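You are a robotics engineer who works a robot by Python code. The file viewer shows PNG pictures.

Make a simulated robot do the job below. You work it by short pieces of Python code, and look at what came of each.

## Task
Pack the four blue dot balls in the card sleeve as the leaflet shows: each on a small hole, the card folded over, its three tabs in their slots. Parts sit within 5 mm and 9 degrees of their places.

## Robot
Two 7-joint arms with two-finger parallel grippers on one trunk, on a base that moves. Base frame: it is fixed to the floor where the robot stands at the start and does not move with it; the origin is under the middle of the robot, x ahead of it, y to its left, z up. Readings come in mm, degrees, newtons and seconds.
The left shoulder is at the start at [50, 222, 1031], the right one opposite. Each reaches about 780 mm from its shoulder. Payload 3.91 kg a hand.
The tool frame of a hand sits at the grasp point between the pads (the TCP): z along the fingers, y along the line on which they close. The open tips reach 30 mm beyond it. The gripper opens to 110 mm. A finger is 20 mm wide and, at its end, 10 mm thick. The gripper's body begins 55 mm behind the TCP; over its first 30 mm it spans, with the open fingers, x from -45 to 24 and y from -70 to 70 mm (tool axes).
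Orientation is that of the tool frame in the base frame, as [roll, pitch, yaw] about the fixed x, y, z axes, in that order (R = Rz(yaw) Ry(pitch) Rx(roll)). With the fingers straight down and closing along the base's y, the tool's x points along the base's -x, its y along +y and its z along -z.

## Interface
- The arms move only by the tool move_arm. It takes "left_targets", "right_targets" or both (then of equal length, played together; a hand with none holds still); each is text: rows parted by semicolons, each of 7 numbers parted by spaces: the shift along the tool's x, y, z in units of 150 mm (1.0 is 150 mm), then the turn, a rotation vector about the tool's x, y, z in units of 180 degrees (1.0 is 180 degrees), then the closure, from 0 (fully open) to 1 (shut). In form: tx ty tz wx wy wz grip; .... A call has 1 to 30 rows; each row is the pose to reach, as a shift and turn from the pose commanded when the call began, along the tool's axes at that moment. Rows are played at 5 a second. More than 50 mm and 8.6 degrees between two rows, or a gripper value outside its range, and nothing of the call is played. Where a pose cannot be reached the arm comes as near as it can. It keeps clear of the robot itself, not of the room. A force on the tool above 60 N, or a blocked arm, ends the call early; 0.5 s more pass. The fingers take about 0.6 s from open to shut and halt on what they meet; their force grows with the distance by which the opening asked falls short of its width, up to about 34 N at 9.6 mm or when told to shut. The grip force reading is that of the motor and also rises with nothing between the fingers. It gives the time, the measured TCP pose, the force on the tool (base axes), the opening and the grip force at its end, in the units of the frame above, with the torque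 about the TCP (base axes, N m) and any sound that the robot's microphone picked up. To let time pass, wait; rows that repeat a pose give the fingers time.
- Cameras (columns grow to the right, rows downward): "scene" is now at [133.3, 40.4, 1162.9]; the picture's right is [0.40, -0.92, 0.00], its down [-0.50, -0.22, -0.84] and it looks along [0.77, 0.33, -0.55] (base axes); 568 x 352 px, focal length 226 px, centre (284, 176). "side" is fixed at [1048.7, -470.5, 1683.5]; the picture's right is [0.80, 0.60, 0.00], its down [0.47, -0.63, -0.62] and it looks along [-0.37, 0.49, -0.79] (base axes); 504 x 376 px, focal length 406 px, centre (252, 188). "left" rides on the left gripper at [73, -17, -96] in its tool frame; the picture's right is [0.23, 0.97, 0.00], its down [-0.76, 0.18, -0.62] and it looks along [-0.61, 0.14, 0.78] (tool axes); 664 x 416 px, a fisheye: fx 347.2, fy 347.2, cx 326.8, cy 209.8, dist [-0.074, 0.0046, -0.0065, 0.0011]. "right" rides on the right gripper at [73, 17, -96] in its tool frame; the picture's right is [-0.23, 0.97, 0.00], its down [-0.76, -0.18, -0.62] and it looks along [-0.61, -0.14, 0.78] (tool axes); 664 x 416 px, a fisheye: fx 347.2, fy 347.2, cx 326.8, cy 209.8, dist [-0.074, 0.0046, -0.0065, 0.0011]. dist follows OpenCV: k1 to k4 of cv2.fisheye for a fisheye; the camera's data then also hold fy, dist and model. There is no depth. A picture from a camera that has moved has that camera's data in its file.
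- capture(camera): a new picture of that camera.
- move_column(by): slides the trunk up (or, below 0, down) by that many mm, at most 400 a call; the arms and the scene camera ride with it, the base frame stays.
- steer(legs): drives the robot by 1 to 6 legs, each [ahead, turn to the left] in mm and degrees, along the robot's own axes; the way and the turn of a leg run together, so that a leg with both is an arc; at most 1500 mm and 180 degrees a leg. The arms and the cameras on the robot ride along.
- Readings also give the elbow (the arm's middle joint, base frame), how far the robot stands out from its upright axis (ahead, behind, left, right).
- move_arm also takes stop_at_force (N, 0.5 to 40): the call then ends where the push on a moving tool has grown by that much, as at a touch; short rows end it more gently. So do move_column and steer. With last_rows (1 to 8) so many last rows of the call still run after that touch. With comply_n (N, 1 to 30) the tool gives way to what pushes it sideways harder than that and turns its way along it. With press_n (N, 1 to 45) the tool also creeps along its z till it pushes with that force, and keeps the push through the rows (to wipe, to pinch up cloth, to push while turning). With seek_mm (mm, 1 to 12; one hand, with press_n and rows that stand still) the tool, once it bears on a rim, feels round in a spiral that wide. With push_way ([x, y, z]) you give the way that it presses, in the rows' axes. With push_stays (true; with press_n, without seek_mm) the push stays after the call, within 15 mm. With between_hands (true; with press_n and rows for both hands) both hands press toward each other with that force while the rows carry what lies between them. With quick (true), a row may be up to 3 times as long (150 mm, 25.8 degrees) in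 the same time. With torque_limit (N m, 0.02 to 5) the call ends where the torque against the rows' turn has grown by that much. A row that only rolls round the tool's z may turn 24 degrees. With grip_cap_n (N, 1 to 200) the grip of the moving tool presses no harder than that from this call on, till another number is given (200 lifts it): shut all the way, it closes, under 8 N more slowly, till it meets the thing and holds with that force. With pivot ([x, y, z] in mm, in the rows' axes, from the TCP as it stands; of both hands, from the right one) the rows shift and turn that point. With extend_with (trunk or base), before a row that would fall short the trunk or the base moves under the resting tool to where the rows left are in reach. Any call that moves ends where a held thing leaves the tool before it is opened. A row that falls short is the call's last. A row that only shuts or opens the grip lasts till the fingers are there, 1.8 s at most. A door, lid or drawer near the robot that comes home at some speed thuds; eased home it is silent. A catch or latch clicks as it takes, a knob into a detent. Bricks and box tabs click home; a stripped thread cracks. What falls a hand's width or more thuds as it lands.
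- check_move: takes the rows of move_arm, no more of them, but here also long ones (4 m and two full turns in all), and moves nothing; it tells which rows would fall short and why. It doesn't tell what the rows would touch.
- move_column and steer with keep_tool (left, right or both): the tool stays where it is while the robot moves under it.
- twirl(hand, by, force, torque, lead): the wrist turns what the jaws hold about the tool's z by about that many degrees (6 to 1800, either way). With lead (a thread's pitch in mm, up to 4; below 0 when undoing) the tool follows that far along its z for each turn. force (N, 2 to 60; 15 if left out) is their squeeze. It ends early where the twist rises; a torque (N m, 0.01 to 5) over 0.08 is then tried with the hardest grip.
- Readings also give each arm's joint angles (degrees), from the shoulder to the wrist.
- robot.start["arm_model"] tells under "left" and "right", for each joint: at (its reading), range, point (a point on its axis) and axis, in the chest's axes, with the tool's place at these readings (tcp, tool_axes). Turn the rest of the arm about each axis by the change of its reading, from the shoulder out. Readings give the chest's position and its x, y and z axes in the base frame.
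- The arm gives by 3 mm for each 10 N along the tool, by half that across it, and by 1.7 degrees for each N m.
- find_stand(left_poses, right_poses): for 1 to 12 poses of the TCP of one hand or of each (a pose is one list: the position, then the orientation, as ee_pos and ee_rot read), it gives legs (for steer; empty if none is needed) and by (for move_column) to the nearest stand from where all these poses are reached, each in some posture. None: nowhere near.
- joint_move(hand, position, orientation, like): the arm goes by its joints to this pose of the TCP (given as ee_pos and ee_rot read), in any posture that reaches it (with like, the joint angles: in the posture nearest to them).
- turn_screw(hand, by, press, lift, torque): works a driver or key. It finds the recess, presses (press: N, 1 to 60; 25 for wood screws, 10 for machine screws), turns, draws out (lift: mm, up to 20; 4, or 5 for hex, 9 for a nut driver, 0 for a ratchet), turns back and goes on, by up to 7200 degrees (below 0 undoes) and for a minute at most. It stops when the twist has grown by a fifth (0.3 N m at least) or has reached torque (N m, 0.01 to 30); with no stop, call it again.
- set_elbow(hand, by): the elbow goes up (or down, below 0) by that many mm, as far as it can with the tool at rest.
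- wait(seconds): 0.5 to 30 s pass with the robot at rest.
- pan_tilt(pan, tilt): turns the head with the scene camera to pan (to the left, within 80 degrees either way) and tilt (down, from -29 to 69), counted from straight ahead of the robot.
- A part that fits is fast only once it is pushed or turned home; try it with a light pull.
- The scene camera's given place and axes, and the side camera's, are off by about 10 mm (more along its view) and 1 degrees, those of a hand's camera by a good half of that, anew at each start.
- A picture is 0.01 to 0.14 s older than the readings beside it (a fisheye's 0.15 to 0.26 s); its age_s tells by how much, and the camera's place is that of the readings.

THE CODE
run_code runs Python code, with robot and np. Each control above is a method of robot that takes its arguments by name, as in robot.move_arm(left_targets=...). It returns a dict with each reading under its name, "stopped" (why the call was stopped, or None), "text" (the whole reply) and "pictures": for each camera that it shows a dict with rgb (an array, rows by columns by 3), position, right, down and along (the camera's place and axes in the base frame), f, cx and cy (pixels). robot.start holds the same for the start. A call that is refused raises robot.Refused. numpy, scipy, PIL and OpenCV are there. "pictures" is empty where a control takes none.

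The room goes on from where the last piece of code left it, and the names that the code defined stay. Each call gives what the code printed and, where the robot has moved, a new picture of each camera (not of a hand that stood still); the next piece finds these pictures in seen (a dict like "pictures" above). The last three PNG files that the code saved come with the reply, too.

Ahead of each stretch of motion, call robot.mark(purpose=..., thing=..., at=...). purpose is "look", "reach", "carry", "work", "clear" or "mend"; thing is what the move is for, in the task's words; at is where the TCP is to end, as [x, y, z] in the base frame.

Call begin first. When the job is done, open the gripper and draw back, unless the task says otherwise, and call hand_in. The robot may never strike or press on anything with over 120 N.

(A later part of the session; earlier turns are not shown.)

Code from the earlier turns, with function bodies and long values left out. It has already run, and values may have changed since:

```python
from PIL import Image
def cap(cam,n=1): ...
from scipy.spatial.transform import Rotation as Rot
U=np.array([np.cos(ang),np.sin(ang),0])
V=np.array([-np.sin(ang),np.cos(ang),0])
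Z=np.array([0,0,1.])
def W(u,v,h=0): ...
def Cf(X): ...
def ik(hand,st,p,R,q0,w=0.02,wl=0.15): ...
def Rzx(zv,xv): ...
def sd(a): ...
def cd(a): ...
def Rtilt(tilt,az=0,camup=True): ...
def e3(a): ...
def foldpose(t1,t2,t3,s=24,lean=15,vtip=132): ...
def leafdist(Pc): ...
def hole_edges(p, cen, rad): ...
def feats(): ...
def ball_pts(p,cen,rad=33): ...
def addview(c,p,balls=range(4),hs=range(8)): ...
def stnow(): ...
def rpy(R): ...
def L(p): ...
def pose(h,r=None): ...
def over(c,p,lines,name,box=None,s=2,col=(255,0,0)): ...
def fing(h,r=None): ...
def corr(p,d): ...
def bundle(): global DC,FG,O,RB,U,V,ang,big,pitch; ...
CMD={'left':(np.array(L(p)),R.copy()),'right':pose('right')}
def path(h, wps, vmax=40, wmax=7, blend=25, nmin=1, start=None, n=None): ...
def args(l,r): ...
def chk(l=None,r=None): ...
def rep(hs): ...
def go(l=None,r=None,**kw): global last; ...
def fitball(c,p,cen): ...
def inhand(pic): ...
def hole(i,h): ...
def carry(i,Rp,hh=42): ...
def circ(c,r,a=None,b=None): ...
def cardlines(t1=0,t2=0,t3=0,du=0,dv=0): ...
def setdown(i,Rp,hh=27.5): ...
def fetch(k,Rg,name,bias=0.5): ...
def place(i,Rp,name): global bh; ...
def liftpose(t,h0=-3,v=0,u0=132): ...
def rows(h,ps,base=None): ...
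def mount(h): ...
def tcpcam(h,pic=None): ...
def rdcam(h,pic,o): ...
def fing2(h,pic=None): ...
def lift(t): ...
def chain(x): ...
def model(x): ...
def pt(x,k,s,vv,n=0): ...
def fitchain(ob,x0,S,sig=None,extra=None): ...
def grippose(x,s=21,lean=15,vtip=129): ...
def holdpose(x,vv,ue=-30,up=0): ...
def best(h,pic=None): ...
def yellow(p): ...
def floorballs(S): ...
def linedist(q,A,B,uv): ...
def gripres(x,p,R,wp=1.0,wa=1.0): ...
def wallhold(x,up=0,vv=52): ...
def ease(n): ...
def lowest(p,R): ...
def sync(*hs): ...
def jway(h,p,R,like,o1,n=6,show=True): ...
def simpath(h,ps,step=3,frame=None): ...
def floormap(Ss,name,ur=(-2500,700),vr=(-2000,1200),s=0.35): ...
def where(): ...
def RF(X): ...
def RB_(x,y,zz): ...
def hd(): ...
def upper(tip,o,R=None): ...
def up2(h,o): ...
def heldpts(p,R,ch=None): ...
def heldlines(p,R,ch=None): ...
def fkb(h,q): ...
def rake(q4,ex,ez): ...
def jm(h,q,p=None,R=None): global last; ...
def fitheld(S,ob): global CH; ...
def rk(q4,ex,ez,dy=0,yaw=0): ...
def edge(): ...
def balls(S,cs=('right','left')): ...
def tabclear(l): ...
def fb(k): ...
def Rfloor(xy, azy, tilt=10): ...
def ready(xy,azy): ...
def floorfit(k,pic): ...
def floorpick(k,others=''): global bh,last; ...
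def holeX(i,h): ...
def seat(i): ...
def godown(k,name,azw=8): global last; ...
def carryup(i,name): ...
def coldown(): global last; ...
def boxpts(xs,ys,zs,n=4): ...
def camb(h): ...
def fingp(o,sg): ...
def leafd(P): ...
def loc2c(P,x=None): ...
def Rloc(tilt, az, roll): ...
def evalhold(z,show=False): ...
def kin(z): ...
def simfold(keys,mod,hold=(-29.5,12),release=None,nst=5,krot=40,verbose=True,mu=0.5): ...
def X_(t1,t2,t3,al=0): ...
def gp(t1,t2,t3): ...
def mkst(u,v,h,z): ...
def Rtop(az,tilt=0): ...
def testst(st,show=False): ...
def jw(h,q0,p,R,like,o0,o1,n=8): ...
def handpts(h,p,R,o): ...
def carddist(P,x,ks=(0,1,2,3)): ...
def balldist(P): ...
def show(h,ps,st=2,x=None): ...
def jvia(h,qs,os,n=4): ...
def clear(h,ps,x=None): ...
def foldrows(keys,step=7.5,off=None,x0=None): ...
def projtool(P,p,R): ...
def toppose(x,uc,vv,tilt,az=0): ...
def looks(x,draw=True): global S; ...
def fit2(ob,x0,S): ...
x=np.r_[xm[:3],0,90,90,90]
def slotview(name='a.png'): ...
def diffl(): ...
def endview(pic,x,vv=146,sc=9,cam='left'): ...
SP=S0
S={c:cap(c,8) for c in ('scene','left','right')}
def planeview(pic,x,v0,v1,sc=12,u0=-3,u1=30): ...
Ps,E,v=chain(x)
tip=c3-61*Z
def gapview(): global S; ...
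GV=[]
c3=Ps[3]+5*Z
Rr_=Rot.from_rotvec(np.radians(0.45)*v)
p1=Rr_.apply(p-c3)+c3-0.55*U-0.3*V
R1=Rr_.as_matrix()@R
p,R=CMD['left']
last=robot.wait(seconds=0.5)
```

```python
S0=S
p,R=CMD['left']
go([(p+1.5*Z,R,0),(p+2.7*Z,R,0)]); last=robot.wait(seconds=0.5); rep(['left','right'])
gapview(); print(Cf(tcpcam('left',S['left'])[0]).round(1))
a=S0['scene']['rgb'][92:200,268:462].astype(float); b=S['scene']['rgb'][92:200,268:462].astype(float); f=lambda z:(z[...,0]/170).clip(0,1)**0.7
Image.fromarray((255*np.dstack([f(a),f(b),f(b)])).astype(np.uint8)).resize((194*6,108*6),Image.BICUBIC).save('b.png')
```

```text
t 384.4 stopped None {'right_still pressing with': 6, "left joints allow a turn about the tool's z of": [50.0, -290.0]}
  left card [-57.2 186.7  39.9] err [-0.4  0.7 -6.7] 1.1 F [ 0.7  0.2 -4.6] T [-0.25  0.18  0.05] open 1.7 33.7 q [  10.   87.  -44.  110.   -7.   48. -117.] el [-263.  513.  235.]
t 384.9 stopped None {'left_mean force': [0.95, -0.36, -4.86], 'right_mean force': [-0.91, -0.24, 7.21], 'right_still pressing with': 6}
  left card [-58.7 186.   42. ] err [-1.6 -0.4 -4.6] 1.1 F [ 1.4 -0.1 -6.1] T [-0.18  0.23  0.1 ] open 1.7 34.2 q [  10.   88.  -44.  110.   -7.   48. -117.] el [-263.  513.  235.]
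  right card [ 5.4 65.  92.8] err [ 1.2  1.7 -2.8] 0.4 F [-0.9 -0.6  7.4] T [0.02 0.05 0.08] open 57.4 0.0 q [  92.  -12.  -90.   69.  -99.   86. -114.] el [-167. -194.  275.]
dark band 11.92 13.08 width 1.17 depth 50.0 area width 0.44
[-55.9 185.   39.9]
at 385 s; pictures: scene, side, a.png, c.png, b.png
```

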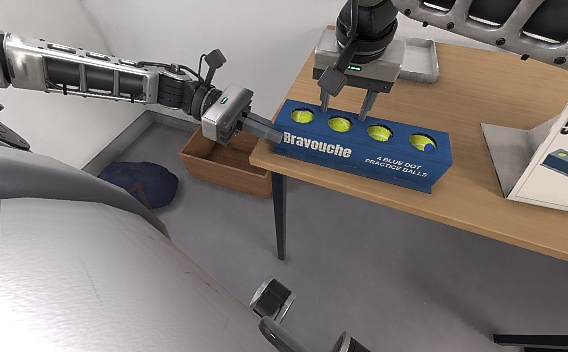

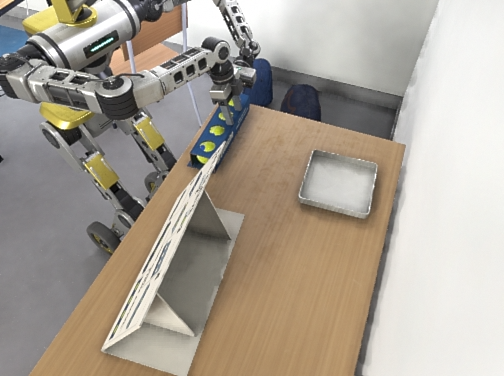

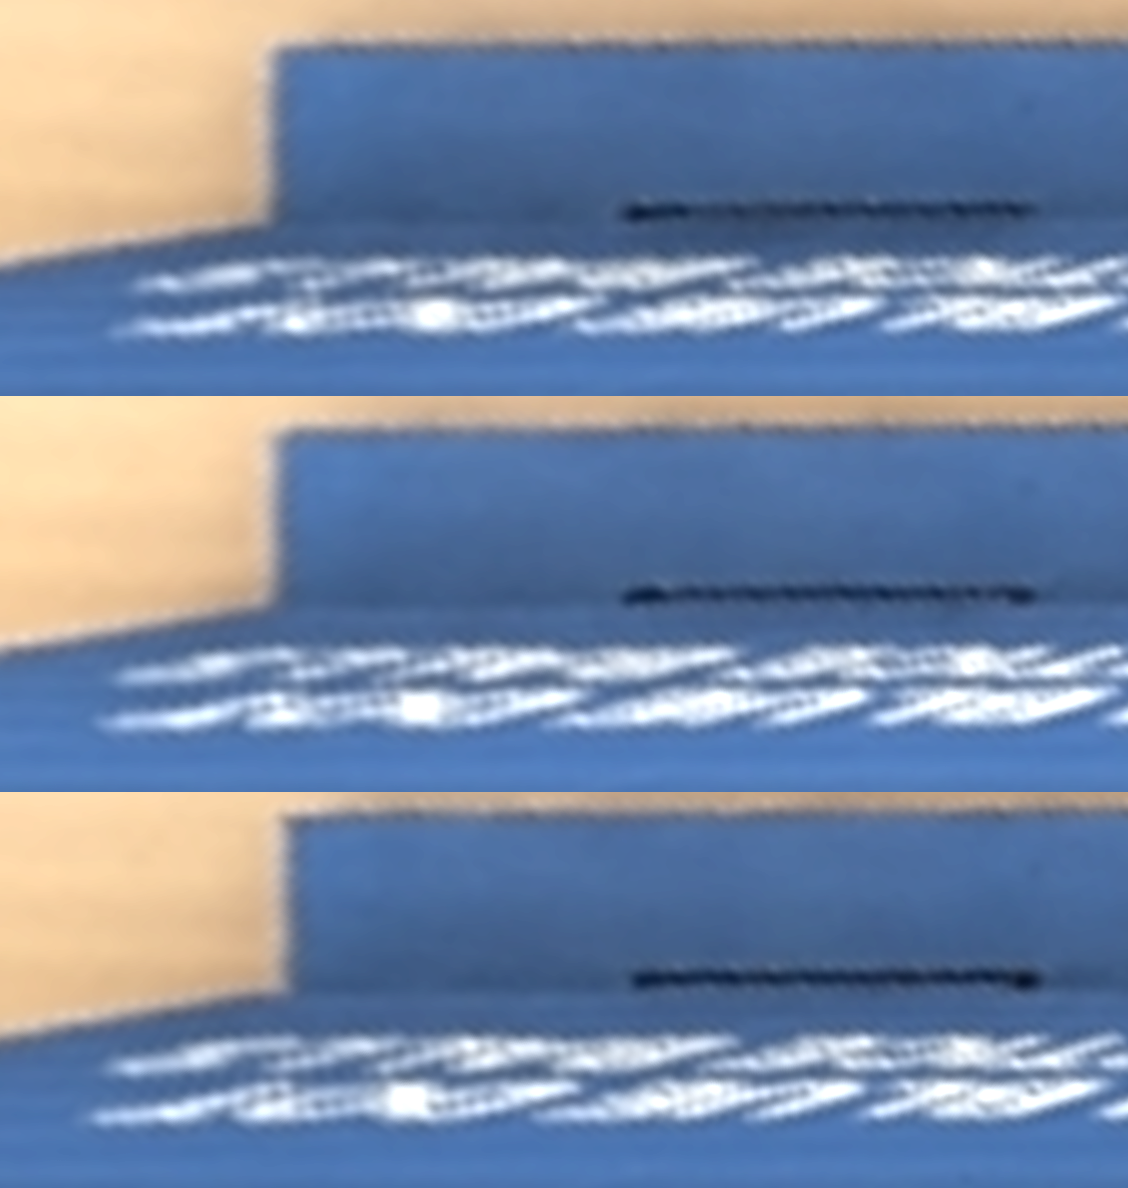

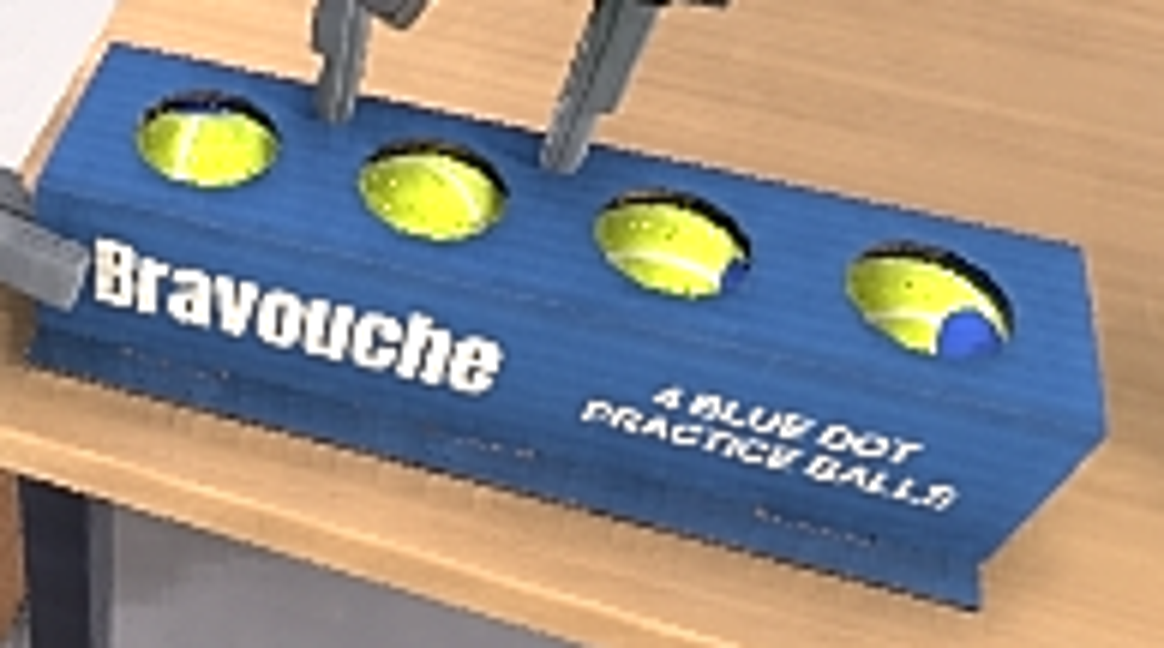

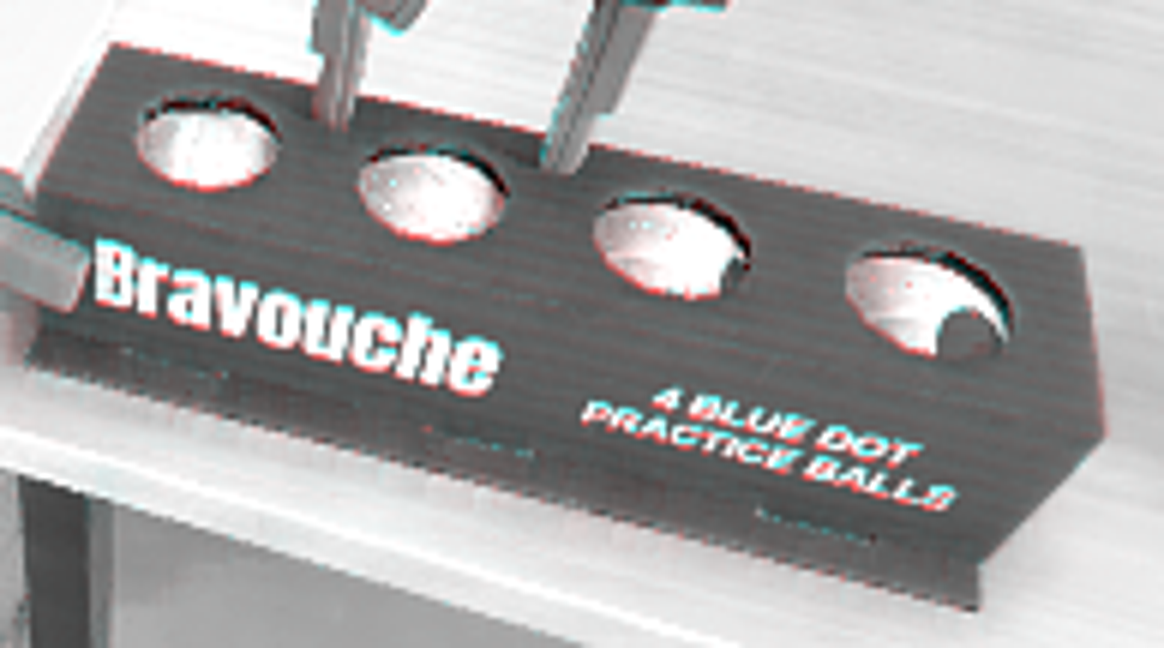

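```python
sync('left'); p,R=CMD['left']
go([(p-3*Z,R,0),(p-6*Z,R,0),(p-8*Z,R,0)])
robot.mark(purpose="clear",thing="card's front wall",at=L(p-130*R[:,2]+20*Z))
p=CMD['left'][0]
go([(p,R,7)])
if 4<last['left_opening']<14:
    l=[(p-4*R[:,2],R,7),(p-14*R[:,2],R,7),(p-30*R[:,2],R,7),(p-55*R[:,2],R,16),(p-85*R[:,2]+6*Z,R,40),(p-112*R[:,2]+16*Z,R,65),(p-127*R[:,2]+24*Z,R,80),(p-130*R[:,2]+26*Z,R,80)]
    go(l); rep(['right'])
gapview()
```

```text
t 386.0 stopped None {'right_still pressing with': 6, "left joints allow a turn about the tool's z of": [100.0, -290.0]}
  left card [-56.3 187.5  38. ] err [0.4 2.2 5.1] 1.0 F [-1.1  1.3  5.5] T [-0.17 -0.09  0.08] open 1.7 33.5 q [  10.   87.  -44.  109.   -7.   48. -118.] el [-263.  514.  235.]
t 387.6 stopped None {'left_mean force': [-0.38, -0.29, -0.12], 'right_mean force': [-0.87, 0.09, 5.87], 'right_still pressing with': 6, "left joints allow a turn about the tool's z of": [100.0, -290.0]}
  left card [-56.  187.6  38.3] err [0.6 2.4 5.4] 1.2 F [-1.  -0.  -0.2] T [-0.   -0.01 -0.01] open 7.4 0.0 q [  10.   87.  -44.  109.   -7.   48. -118.] el [-262.  511.  236.]
t 389.7 stopped None {'right_still pressing with': 6, "left joints allow a turn about the tool's z of": [50.0, -340.0]}
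  left card [-59.1 311.2  91.6] err [ 0.6 -0.2  0.9] 0.6 F [ 0.5 -0.5  0.2] T [ 0.01 -0.    0.01] open 79.9 0.0 q [  10.  106.  -51.   99.    9.   72. -129.] el [-280.  512.  330.]
t 389.7 stopped None {'right_still pressing with': 6, "left joints allow a turn about the tool's z of": [50.0, -340.0]}
  right card [ 4.2 64.7 93.6] err [ 0.2  1.1 -2. ] 0.2 F [-0.6 -1.2  5.1] T [ 0.    0.04 -0.05] open 57.4 0.1 q [  92.  -12.  -90.   69.  -99.   86. -114.] el [-172. -193.  274.]
dark band 11.92 13.67 width 1.75 depth 61.0 area width 0.72
at 390 s; pictures: scene, left, side, a.png, b.png, c.png
```

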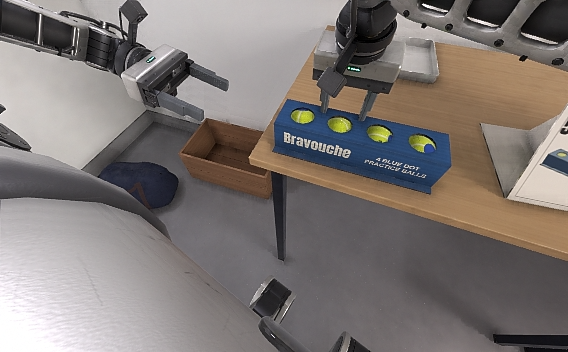

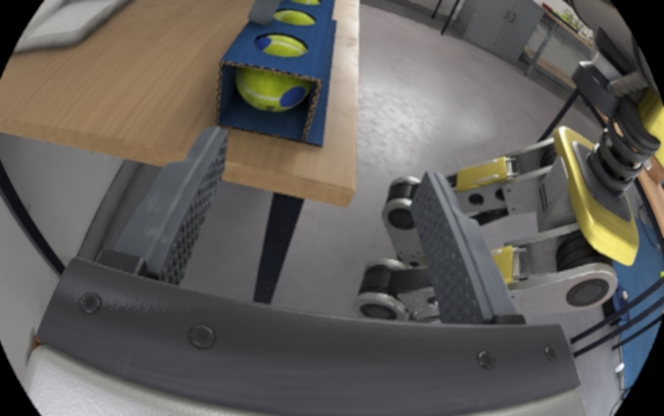

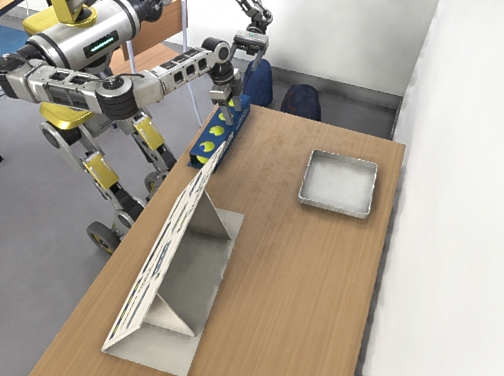

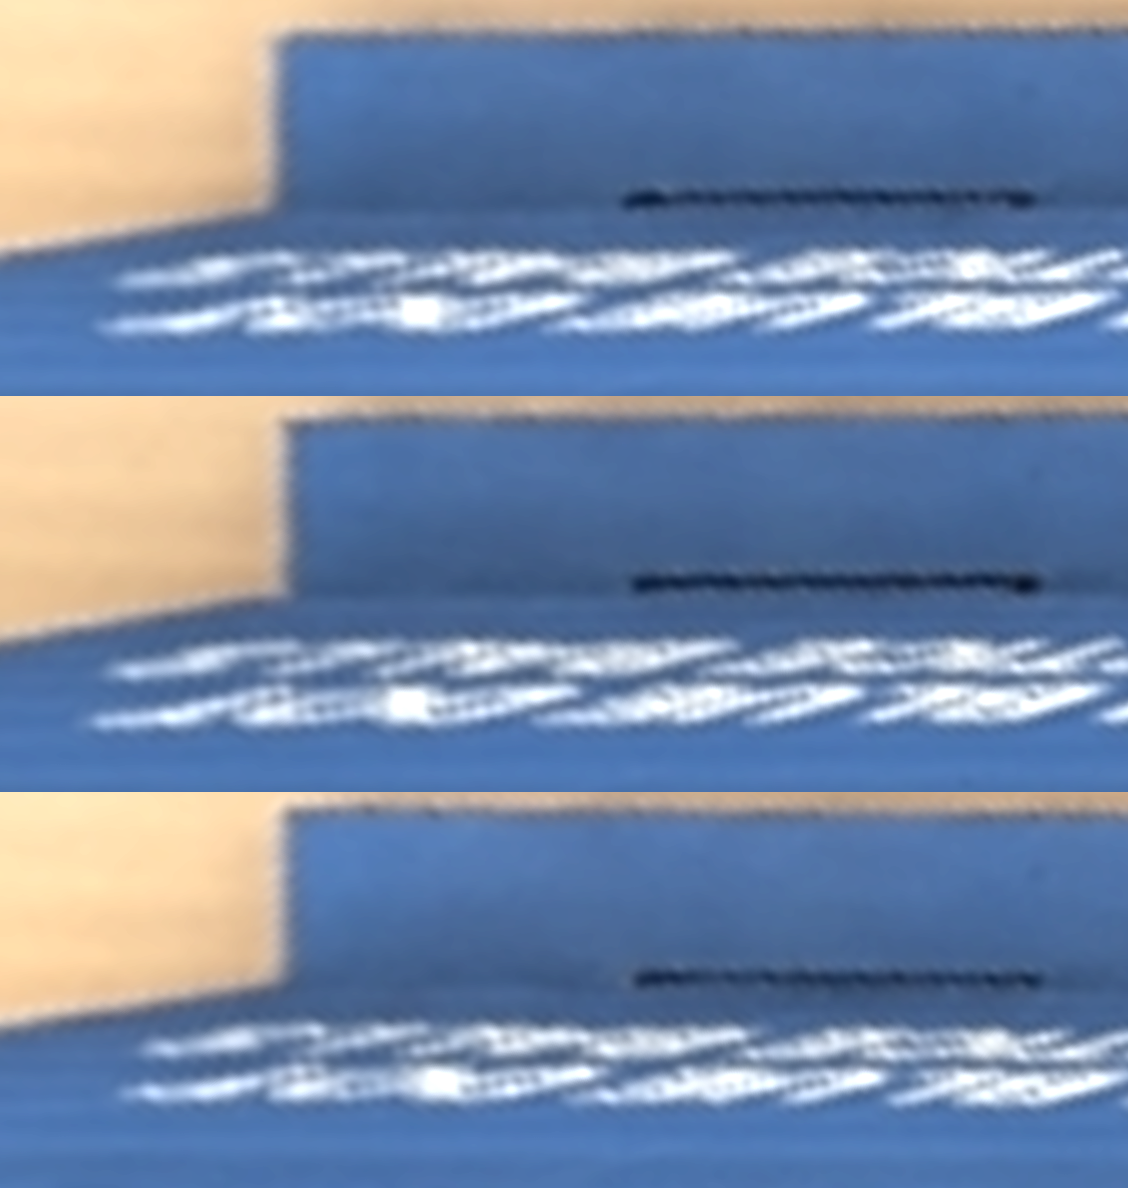

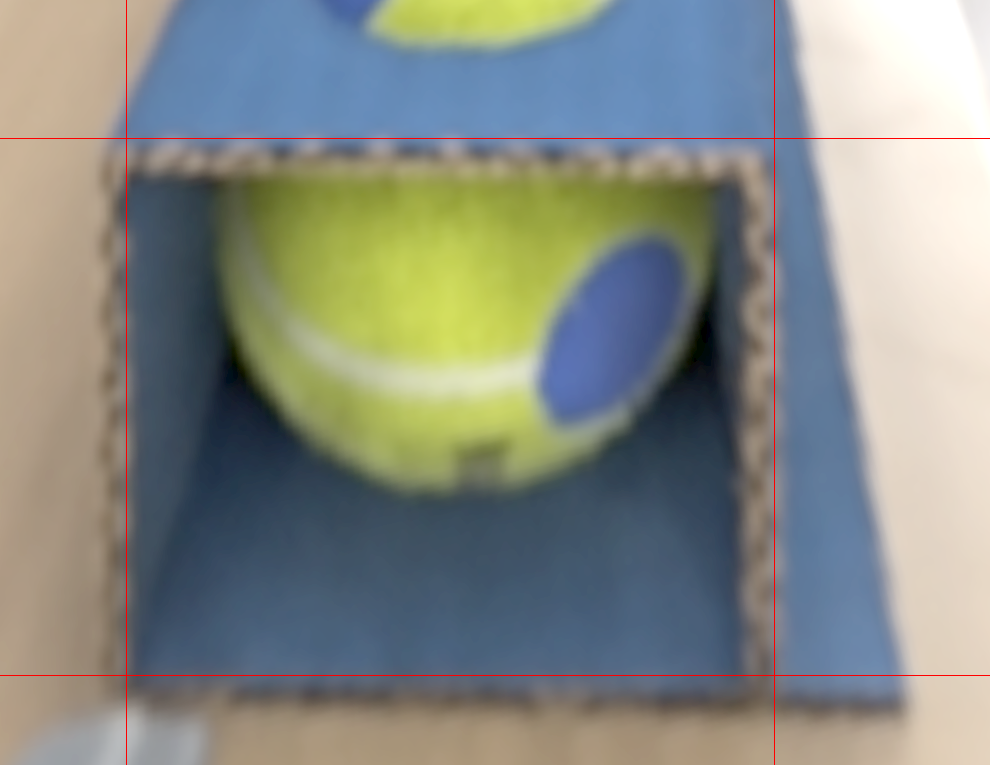

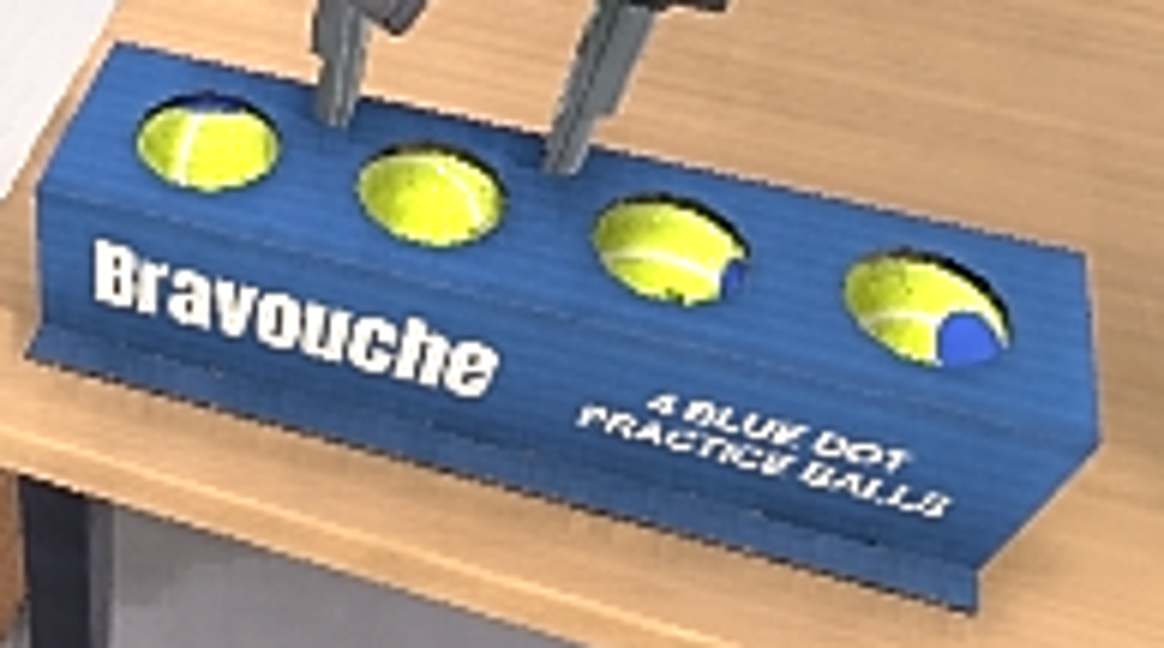

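```python
sync('right'); p,R=CMD['right']; p1=p+7*Z
pe=W(-95,-40,190)
r=[(p+2*Z,R,58),(p+4*Z,R,58),(p1,R,58)]+path('right',[(p1+45*Z,R,70),(pe,Rtop(0,18),100)],vmax=32,start=(p1,R,58))
print(clear('right',r)); 
if chk(None,r):
    robot.mark(purpose="clear",thing="packed sleeve",at=L(pe))
    go(None,r)
    last=robot.wait(seconds=2.5); rep(['left','right'])
    S={c:cap(c,6) for c in ('scene','left','right','side')}
    Image.fromarray(endview(S['left'],x)).save('a.png')
    Image.fromarray((255*(S['right']['rgb'][0:220,170:620]/220.).clip(0,1)**0.75).astype(np.uint8)).resize((1350,660),Image.BICUBIC).rotate(180).save('b.png')
    Image.fromarray(np.hstack([robot.start['pictures']['side']['rgb'],S['side']['rgb']])).resize((1512,564),Image.LANCZOS).save('c.png')
```

```text
[ 62.  12.  63. 180.]
check: every row is in reach
t 392.4 stopped None {"right joints allow a turn about the tool's z of": [270.0, -70.0]}
  right card [-94.  -38.8 185.9] err [ 0.7  1.4 -4.1] 0.2 F [-0.1 -0.6  0. ] T [-0.02  0.01  0.02] open 101.0 0.2 q [102.  14. -81. 110. -93.  94. -99.] el [-202. -323.  323.]
t 394.9 stopped None {'left_mean force': [-0.02, -0.12, -0.01], 'right_mean force': [-0.06, -0.13, -0.04]}
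  left card [-58.7 311.   91.1] err [ 1.  -0.3  0.4] 0.7 F [-0.4  0.1  0.2] T [-0.02  0.04 -0.03] open 79.9 0.1 q [  10.  106.  -51.   99.    9.   72. -129.] el [-280.  512.  330.]
  right card [-93.8 -38.6 185.6] err [ 0.8  1.6 -4.4] 0.2 F [-0.3  0.8 -0.3] T [-0.03  0.01  0.03] open 101.0 0.0 q [102.  14. -81. 110. -93.  94. -99.] el [-202. -321.  327.]
at 395 s; pictures: scene, right, side, a.png, b.png, c.png
```

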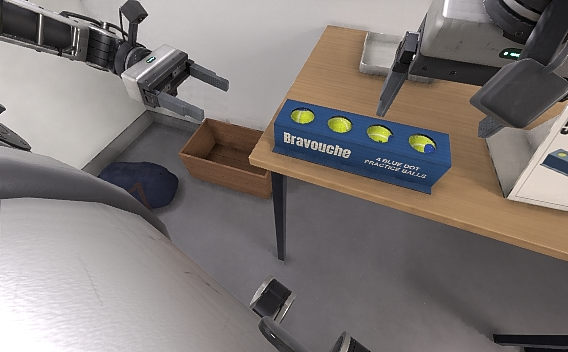

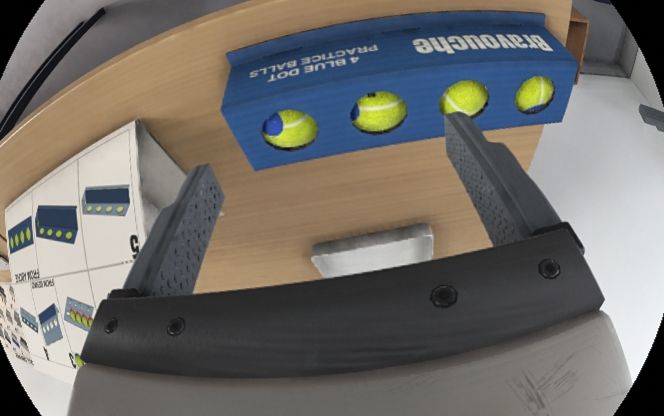

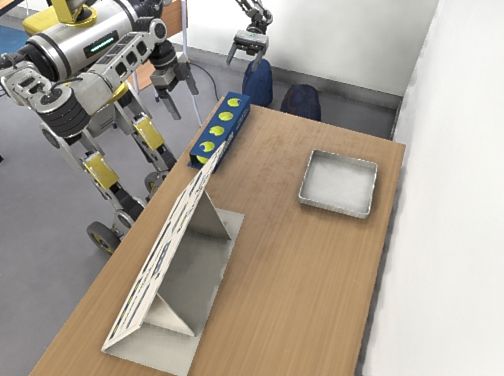

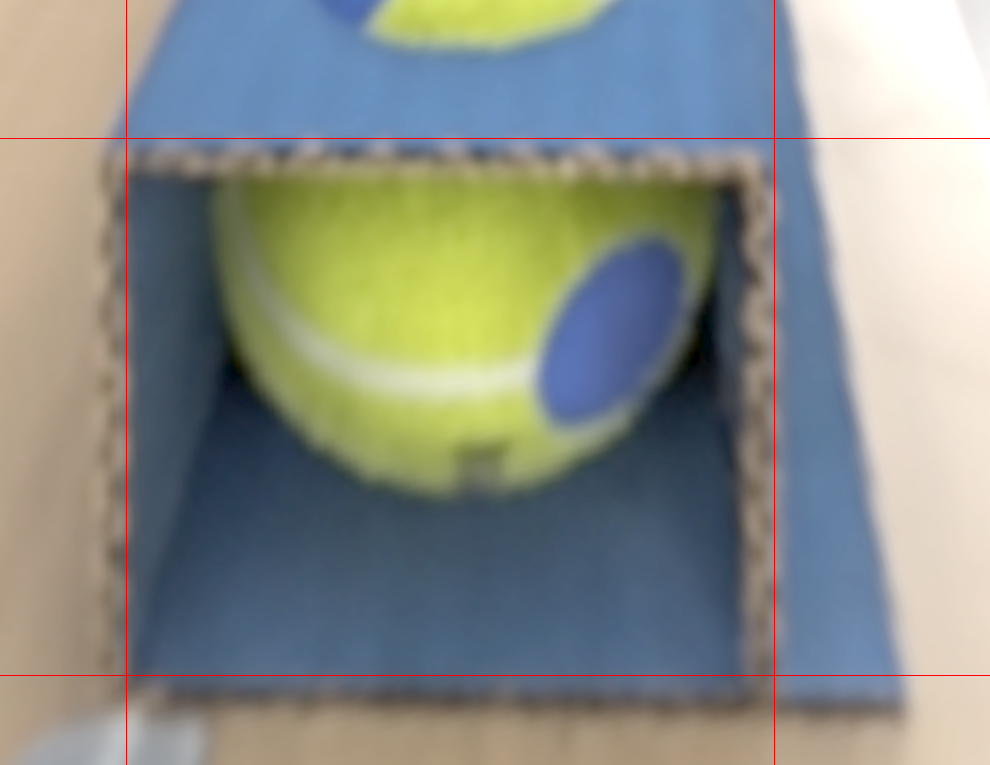

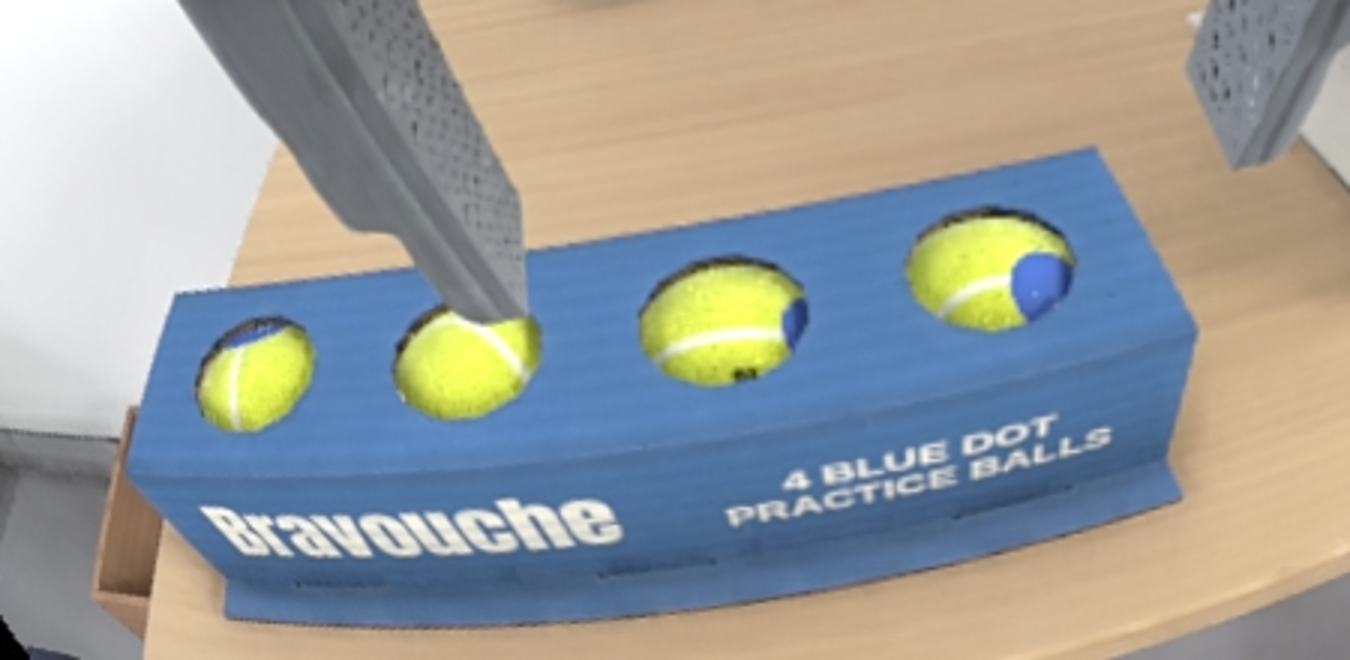

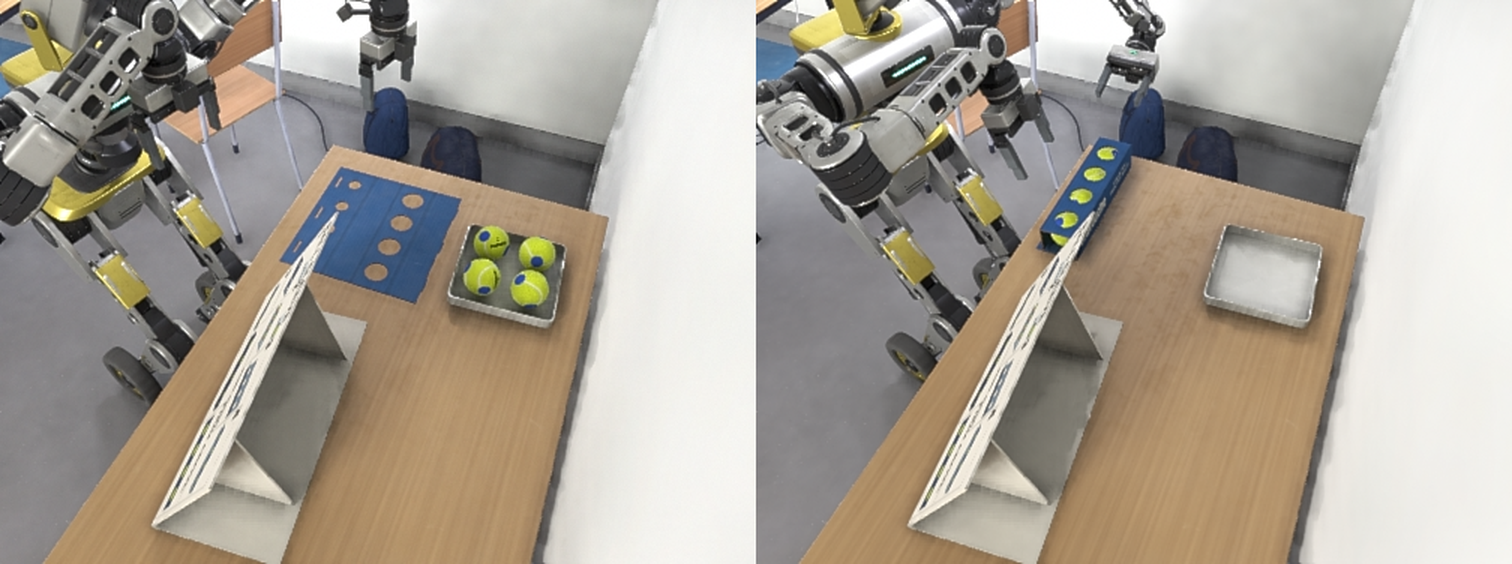

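Request:
hand_in()

```text
Handed in.
```

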